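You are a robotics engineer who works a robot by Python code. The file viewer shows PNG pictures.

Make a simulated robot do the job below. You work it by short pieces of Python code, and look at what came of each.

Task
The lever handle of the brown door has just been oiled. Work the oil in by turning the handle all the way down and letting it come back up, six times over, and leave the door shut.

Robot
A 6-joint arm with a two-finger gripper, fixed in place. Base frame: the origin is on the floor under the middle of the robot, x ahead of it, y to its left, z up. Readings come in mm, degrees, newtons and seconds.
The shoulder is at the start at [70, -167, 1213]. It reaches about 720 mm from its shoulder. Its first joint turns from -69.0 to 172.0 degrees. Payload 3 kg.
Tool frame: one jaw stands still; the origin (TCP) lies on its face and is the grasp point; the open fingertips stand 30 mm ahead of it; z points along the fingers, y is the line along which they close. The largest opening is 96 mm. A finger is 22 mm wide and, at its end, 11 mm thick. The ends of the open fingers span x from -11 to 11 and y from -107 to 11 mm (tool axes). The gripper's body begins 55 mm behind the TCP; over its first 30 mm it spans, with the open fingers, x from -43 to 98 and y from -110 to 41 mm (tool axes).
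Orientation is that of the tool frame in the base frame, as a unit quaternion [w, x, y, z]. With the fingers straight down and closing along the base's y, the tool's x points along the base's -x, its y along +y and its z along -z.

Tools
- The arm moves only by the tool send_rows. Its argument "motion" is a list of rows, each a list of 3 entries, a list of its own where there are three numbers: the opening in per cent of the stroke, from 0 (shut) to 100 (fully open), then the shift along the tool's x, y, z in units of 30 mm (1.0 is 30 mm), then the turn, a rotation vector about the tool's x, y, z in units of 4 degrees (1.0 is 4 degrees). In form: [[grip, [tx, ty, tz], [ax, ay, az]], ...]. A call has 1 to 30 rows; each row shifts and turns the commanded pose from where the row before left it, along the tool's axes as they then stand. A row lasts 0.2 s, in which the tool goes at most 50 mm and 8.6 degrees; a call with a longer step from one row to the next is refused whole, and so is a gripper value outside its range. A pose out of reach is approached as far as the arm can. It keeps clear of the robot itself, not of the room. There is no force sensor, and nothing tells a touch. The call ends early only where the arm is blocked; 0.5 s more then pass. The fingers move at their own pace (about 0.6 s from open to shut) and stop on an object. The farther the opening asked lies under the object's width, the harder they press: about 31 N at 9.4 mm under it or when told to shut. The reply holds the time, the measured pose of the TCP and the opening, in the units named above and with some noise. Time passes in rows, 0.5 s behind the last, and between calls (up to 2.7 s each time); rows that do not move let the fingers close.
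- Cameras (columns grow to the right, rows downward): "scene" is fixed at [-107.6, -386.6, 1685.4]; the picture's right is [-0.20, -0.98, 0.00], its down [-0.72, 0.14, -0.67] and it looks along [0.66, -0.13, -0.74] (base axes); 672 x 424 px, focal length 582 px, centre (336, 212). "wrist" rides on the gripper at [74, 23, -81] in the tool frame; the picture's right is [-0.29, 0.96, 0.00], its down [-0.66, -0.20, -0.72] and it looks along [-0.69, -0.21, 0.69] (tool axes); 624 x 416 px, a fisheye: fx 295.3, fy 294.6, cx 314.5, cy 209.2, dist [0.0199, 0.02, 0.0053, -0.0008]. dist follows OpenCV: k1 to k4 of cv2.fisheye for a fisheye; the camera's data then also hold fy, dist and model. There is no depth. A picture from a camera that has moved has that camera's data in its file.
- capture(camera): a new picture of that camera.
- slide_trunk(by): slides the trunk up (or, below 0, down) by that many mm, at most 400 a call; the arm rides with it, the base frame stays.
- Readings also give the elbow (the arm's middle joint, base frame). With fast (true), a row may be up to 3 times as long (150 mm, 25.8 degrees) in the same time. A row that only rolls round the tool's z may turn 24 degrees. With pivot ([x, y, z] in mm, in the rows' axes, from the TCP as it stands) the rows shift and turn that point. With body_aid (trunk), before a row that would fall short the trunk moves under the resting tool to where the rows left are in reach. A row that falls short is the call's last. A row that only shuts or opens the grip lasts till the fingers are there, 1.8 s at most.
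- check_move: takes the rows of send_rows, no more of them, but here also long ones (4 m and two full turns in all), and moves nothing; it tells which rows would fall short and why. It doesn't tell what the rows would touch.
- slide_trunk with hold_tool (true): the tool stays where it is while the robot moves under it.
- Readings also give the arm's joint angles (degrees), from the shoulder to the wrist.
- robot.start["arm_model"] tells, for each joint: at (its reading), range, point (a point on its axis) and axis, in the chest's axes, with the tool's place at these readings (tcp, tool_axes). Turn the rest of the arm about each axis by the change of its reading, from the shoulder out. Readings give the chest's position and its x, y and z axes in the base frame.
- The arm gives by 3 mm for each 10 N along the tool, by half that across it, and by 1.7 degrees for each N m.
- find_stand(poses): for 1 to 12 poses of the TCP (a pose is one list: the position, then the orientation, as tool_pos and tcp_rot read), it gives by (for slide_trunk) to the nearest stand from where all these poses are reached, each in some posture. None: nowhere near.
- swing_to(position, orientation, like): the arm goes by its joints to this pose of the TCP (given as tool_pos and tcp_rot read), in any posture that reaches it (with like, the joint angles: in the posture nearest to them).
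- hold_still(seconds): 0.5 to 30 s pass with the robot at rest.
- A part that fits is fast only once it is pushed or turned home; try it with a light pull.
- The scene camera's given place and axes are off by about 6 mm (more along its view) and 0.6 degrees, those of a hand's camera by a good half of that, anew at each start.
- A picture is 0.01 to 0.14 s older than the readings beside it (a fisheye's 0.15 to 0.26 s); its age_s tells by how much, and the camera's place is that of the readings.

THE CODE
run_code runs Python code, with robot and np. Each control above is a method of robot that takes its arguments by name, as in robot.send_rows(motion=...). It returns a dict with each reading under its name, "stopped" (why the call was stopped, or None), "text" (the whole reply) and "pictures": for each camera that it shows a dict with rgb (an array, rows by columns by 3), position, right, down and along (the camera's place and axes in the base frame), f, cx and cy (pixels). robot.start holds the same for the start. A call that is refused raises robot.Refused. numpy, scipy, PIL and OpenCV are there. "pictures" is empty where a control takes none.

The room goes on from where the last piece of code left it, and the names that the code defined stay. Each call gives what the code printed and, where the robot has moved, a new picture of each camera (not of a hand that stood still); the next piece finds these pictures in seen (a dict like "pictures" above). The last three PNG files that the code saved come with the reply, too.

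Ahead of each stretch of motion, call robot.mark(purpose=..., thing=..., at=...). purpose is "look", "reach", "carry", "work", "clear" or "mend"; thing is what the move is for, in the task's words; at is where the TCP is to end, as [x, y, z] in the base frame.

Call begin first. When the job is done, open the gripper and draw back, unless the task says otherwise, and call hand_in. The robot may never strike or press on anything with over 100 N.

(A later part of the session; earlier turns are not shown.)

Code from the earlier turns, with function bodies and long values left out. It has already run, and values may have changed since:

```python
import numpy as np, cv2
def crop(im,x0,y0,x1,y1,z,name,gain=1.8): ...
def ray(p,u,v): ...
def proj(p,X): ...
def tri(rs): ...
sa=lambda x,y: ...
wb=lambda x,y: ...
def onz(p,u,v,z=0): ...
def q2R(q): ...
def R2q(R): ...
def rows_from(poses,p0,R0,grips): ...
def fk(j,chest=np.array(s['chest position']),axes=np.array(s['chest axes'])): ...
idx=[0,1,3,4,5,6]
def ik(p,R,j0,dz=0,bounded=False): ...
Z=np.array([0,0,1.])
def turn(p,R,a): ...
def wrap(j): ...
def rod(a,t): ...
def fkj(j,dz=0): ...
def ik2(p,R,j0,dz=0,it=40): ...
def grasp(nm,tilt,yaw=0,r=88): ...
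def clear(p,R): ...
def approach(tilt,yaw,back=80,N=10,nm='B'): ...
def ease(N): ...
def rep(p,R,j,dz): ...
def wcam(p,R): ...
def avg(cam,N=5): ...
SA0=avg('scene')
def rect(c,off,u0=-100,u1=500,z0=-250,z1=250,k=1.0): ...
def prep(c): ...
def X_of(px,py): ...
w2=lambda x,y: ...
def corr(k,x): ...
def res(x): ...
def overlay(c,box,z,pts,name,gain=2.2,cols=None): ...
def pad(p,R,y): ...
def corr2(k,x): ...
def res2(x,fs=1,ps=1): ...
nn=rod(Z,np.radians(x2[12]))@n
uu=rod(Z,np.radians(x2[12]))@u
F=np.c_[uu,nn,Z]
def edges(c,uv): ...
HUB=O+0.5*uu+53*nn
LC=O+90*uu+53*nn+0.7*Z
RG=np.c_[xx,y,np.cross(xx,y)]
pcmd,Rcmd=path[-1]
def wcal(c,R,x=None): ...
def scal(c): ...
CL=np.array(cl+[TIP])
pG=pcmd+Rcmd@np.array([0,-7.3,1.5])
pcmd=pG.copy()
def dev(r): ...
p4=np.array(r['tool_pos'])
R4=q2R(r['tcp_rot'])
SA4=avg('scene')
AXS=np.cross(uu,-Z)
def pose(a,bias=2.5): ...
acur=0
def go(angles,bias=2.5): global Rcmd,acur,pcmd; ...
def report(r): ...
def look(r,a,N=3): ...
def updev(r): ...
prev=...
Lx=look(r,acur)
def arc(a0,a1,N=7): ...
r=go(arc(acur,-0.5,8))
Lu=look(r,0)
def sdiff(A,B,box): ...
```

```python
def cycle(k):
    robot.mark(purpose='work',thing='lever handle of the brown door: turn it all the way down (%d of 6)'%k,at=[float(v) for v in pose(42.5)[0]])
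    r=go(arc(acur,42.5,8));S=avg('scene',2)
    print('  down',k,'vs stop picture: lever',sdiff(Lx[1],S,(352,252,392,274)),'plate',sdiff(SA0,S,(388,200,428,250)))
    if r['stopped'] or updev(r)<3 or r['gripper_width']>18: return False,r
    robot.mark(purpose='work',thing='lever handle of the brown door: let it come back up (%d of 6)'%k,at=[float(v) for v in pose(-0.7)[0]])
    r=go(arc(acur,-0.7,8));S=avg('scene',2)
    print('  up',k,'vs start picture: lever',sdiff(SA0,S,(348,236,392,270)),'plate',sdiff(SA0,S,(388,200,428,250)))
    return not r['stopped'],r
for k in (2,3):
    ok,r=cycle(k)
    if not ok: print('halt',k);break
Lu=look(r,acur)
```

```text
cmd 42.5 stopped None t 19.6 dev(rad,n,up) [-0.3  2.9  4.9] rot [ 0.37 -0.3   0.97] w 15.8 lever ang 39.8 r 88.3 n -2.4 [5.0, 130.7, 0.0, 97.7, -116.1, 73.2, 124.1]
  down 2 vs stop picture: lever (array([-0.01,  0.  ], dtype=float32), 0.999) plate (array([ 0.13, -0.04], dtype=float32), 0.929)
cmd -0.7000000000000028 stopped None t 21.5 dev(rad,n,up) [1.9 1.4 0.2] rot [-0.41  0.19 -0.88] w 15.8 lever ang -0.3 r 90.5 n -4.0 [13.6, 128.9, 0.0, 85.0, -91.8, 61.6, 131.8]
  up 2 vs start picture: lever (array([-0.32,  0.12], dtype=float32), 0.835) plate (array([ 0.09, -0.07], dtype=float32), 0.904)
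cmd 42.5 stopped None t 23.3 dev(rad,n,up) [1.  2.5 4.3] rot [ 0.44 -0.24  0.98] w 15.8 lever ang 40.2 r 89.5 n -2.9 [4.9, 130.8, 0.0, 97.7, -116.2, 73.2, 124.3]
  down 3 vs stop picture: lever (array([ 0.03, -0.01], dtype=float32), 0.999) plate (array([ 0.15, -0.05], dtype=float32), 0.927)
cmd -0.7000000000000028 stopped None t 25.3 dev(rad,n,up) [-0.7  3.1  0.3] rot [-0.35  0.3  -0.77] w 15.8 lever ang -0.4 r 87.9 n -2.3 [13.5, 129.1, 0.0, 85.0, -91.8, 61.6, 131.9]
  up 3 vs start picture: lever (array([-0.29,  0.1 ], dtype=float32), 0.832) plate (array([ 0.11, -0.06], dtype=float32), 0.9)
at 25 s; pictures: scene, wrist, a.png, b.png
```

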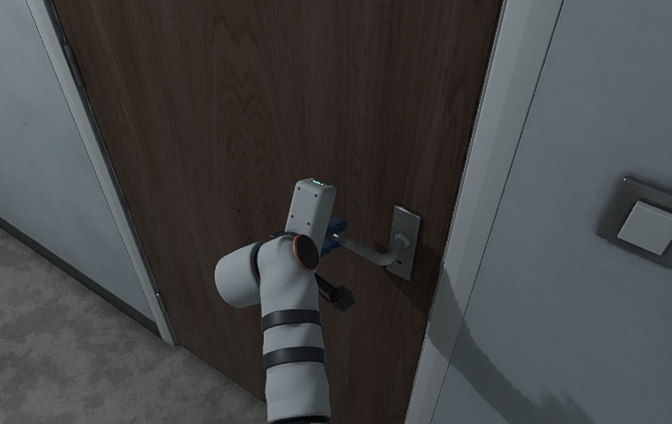

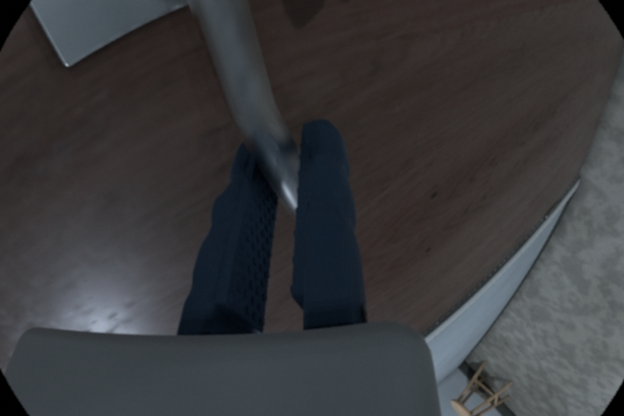

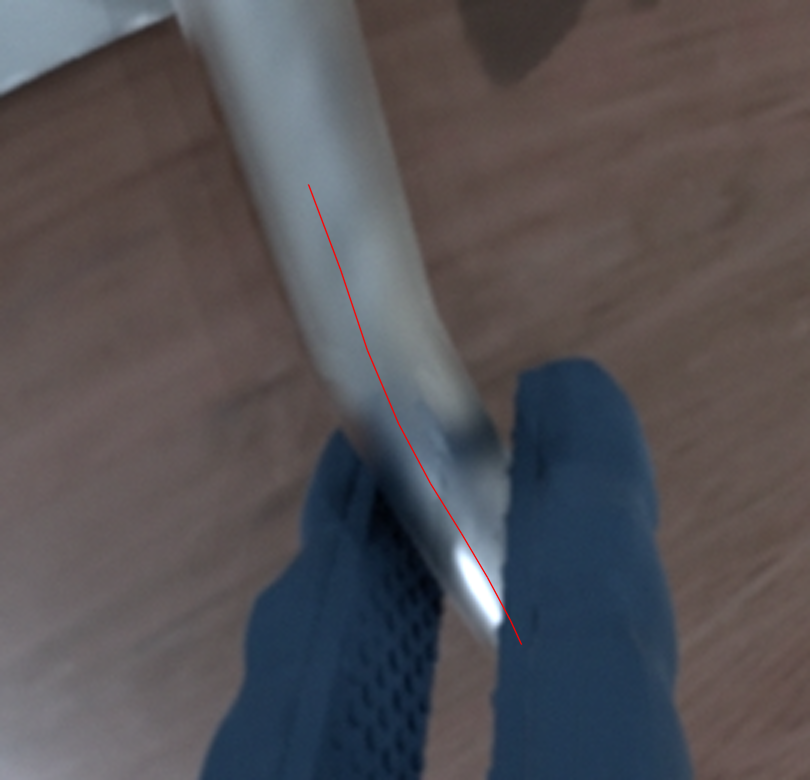

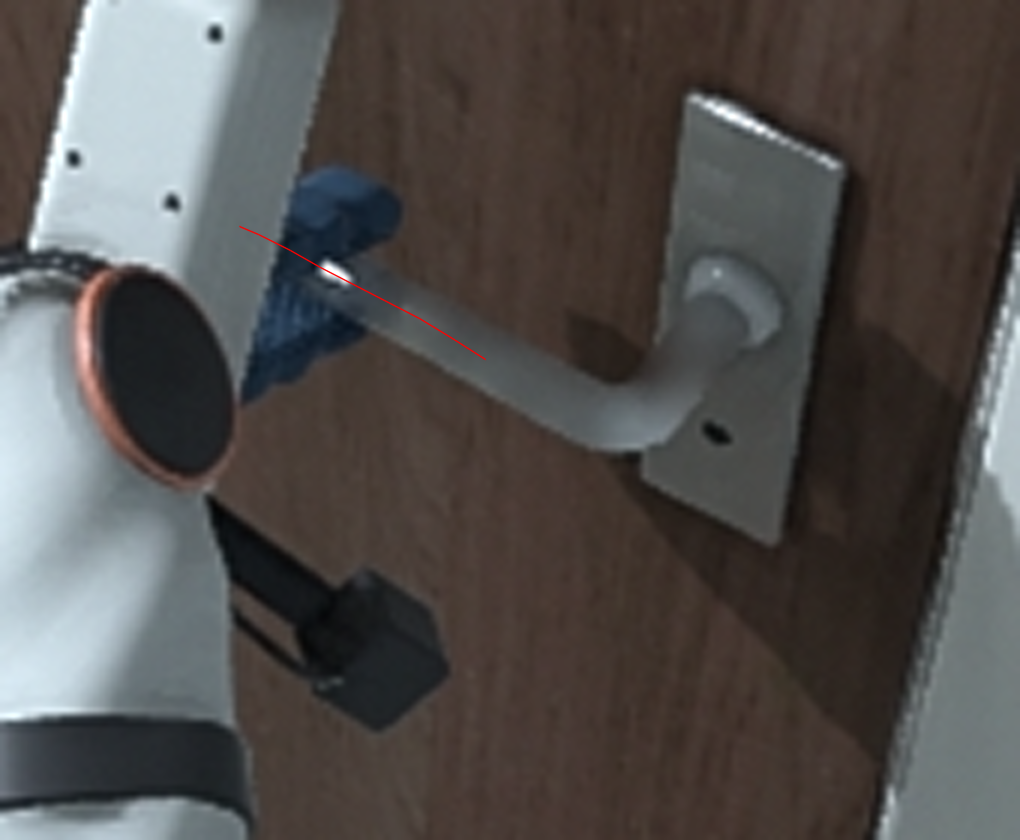

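```python
for k in (4,5,6):
    ok,r=cycle(k)
    if not ok: print('halt',k);break
Lu=look(r,0)
```

```text
cmd 42.5 stopped None t 27.1 dev(rad,n,up) [0.4 3.1 4.8] rot [ 0.44 -0.35  0.83] w 15.8 lever ang 39.8 r 88.9 n -2.3 [5.1, 130.7, 0.0, 97.8, -116.2, 73.3, 124.0]
  down 4 vs stop picture: lever (array([ 0.03, -0.02], dtype=float32), 0.999) plate (array([ 0.15, -0.04], dtype=float32), 0.927)
cmd -0.7000000000000028 stopped None t 28.9 dev(rad,n,up) [ 0.1  1.8 -1. ] rot [-0.41  0.19 -0.88] w 15.8 lever ang 0.5 r 88.7 n -3.6 [13.4, 129.0, 0.0, 84.8, -91.5, 61.6, 131.6]
  up 4 vs start picture: lever (array([-0.31,  0.12], dtype=float32), 0.827) plate (array([ 0.08, -0.09], dtype=float32), 0.895)
cmd 42.5 stopped None t 30.9 dev(rad,n,up) [-0.4  2.8  4.2] rot [ 0.5  -0.42  0.9 ] w 15.8 lever ang 40.1 r 88.2 n -2.5 [5.0, 130.7, 0.0, 97.6, -115.9, 73.2, 124.0]
  down 5 vs stop picture: lever (array([ 0.02, -0.02], dtype=float32), 0.999) plate (array([ 0.15, -0.05], dtype=float32), 0.927)
cmd -0.7000000000000028 stopped None t 33.0 dev(rad,n,up) [-0.6  3.3  0.5] rot [-0.25  0.41 -0.88] w 15.8 lever ang -0.5 r 87.9 n -2.1 [13.7, 129.0, 0.0, 85.2, -92.0, 61.6, 132.0]
  up 5 vs start picture: lever (array([-0.32,  0.1 ], dtype=float32), 0.829) plate (array([ 0.09, -0.07], dtype=float32), 0.901)
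cmd 42.5 stopped None t 34.9 dev(rad,n,up) [-0.1  3.   4.8] rot [ 0.5  -0.42  0.9 ] w 15.8 lever ang 39.8 r 88.5 n -2.4 [4.9, 130.8, 0.0, 97.6, -116.0, 73.1, 124.0]
  down 6 vs stop picture: lever (array([ 0.04, -0.02], dtype=float32), 0.998) plate (array([ 0.14, -0.06], dtype=float32), 0.928)
cmd -0.7000000000000028 stopped None t 36.9 dev(rad,n,up) [0.2 2.1 0.8] rot [-0.48  0.35 -0.8 ] w 15.8 lever ang -0.6 r 88.8 n -3.3 [13.3, 129.2, 0.0, 84.8, -91.5, 61.6, 131.7]
  up 6 vs start picture: lever (array([-0.32,  0.1 ], dtype=float32), 0.83) plate (array([ 0.07, -0.08], dtype=float32), 0.894)
at 37 s; pictures: scene, wrist, a.png, b.png
```

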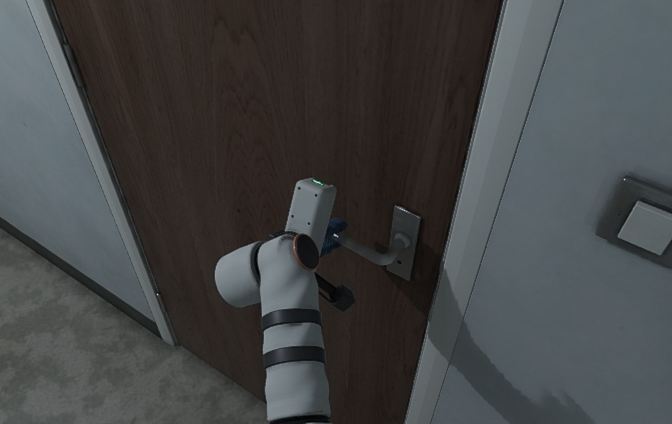

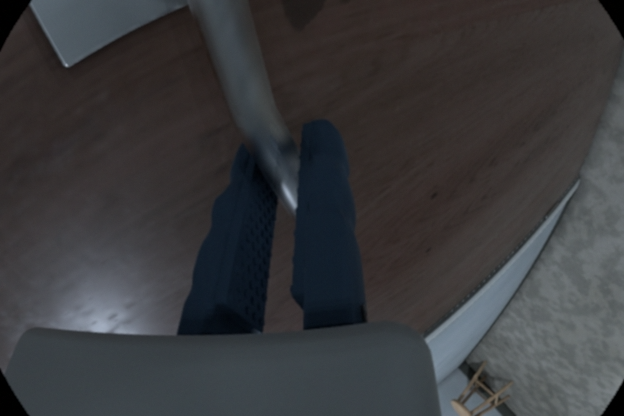

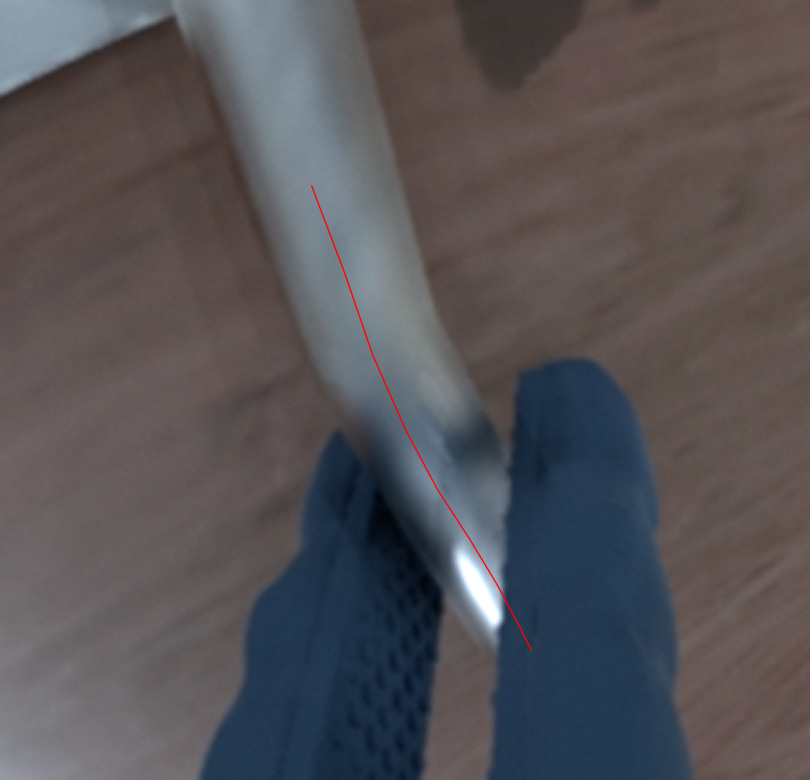

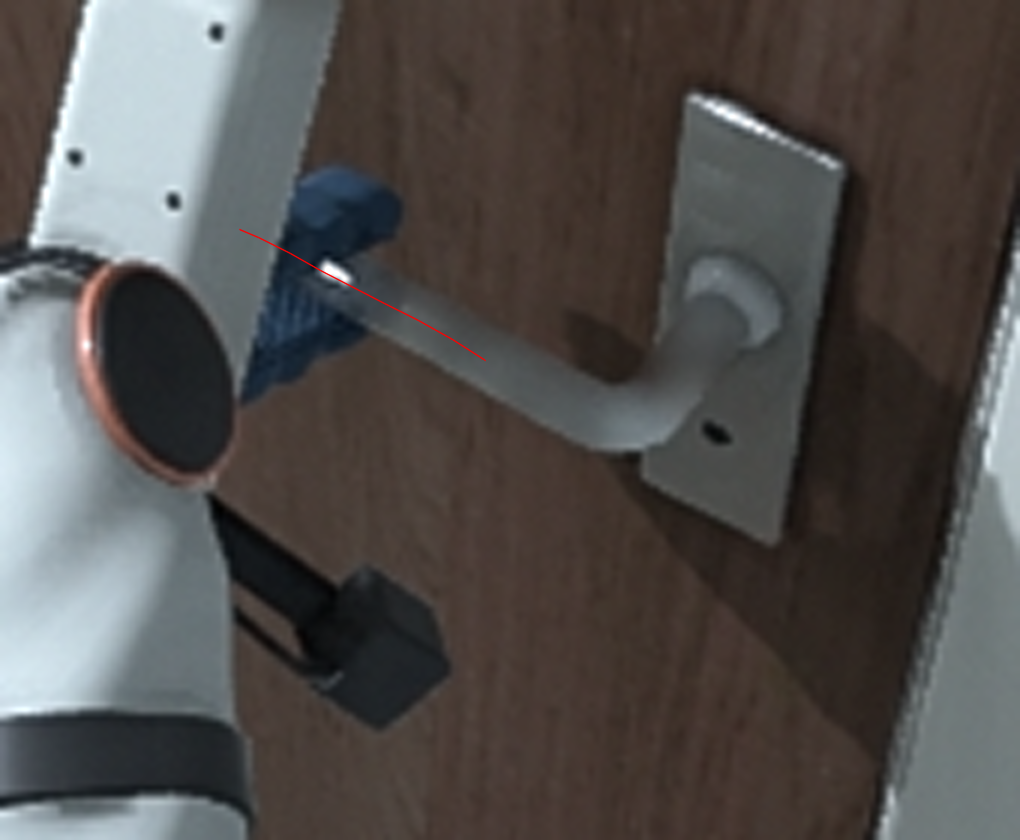

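```python
pa=pcmd+Rcmd@np.array([0,6,-4]);pe=pa+Rcmd@np.array([0,0,-50])+65*nn
c1=pa+Rcmd@np.array([0,2,-60])
path=[(pcmd,Rcmd),(pa,Rcmd)]+[((1-t)**2*pa+2*t*(1-t)*c1+t*t*pe,Rcmd) for t in ease(7)]
gr=[46,46,46,46,46,70,100,100,100]
j=np.array(r['joint angles'])
for p,R in path:
    j,e,sv=ik2(p,R,j,-320);print(p.round(0),j[idx].round(0),round(sv),(R.T@(LC-p)).round(1))
rows=rows_from(path,pcmd,Rcmd,gr)
ck=robot.check_move(motion=rows)['text'];print(ck)
if ck.startswith('every row'):
    robot.mark(purpose='clear',thing='lever handle of the brown door',at=[float(v) for v in pe])
    r=robot.send_rows(motion=rows);print(r['text']);pcmd=pe
    SE=avg('scene')
    print('lever',sdiff(SA0,SE,(325,220,392,270)),'plate',sdiff(SA0,SE,(388,200,428,250)),'door edge',sdiff(SA0,SE,(440,20,510,120)))
    crop(SE['rgb'],300,190,450,300,6,'a.png');crop(SA0['rgb'],300,190,450,300,6,'b.png')
```

```text
[ 432. -486. 1019.] [ 13. 128.  84. -92.  61. 132.] 64 [-0.1 -6.   7.9]
[ 427. -482. 1016.] [ 15. 127.  87. -94.  63. 133.] 63 [ -0.1 -12.   11.9]
[ 420. -474. 1021.] [ 17. 128.  88. -94.  64. 134.] 64 [ -0.1 -12.7  23.7]
[ 409. -463. 1028.] [ 20. 128.  91. -93.  66. 134.] 65 [ -0.  -14.7  40.1]
[ 396. -451. 1034.] [ 23. 129.  94. -93.  69. 135.] 65 [  0.2 -18.5  58.9]
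[ 382. -437. 1039.] [ 27. 130.  97. -92.  71. 136.] 66 [  0.5 -24.4  77.7]
[ 369. -424. 1041.] [ 30. 131. 100. -91.  74. 138.] 66 [  1.  -31.6  94.8]
[ 358. -413. 1042.] [ 32. 132. 103. -90.  75. 139.] 65 [  1.5 -39.1 108.7]
[ 350. -405. 1041.] [ 34. 132. 105. -90.  76. 140.] 64 [  1.8 -44.9 117.9]
every row is in reach
time_s: 39.3
tool_pos: [349.0, -404.3, 1041.0]
tcp_rot: [0.181, -0.351, 0.793, -0.464]
gripper_width: 95.5
joint angles: [33.7, 133.0, 0.0, 105.5, -89.5, 76.2, 140.3]
elbow: [-6.3, -356.4, 1057.8]
joints allow a turn about the tool's z of: [30.0, -310.0]
trunk travel left (down, up): [-471.0, 469.0]
chest position: [0.7, -2.6, 894.2]
chest axes: [[1.0, 0.0, 0.0003], [0.0, 1.0, 0.0025], [-0.0003, -0.0025, 1.0]]
lever (array([-0.  , -0.02], dtype=float32), 0.998) plate (array([ 0.08, -0.05], dtype=float32), 0.938) door edge (array([0.02, 0.  ], dtype=float32), 1.0)
at 39 s; pictures: scene, wrist, a.png, b.png
```

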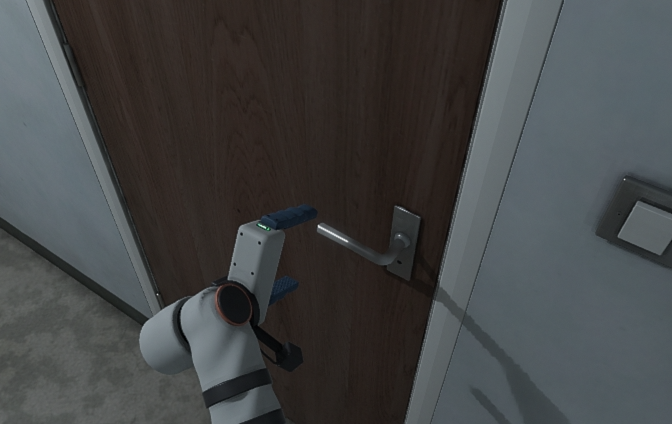

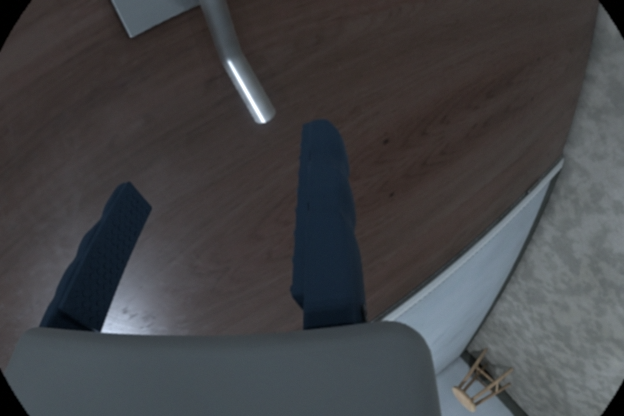

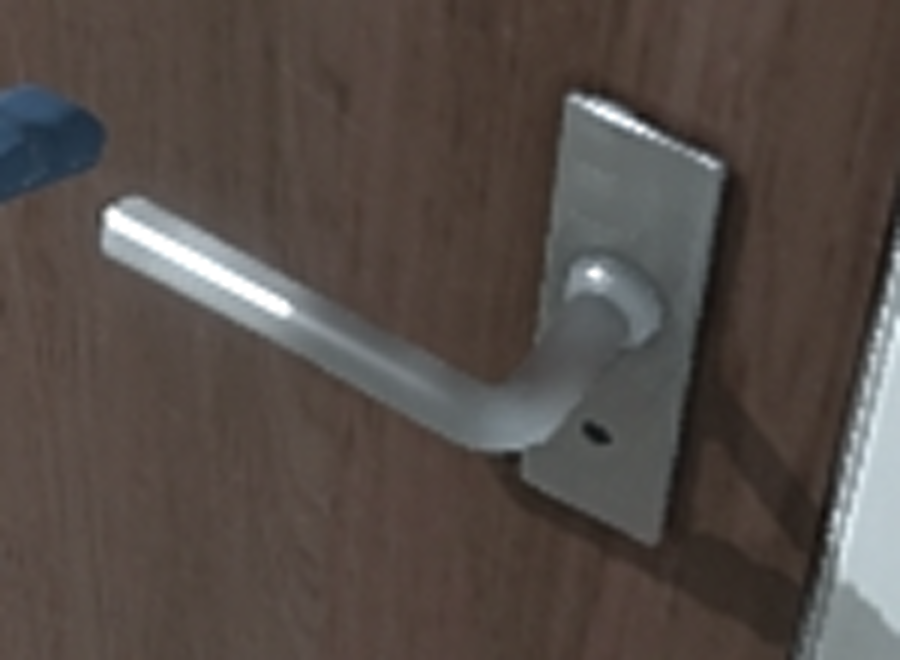

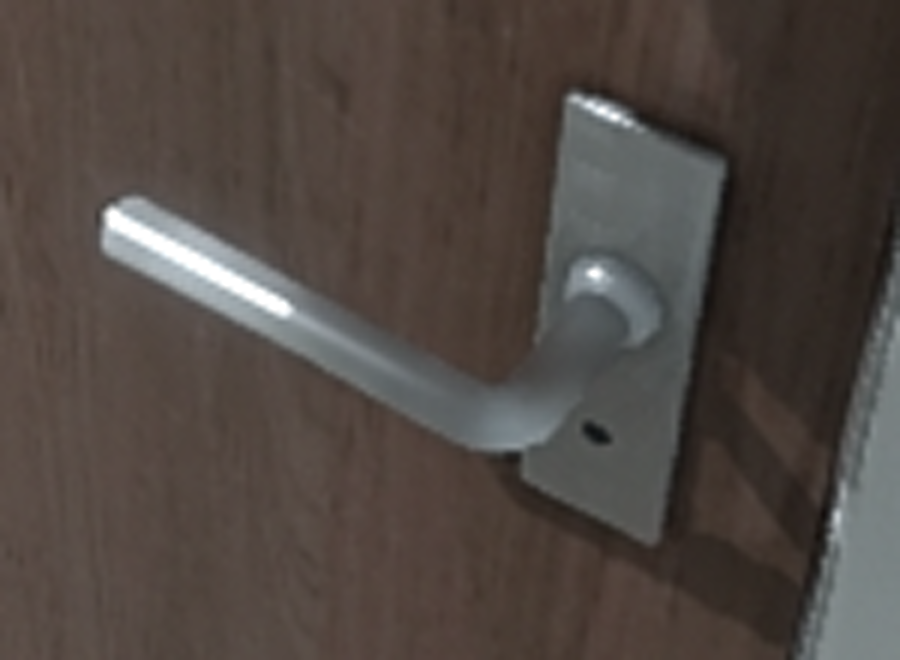

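Request:
hand_in()

```text
Handed in.
```

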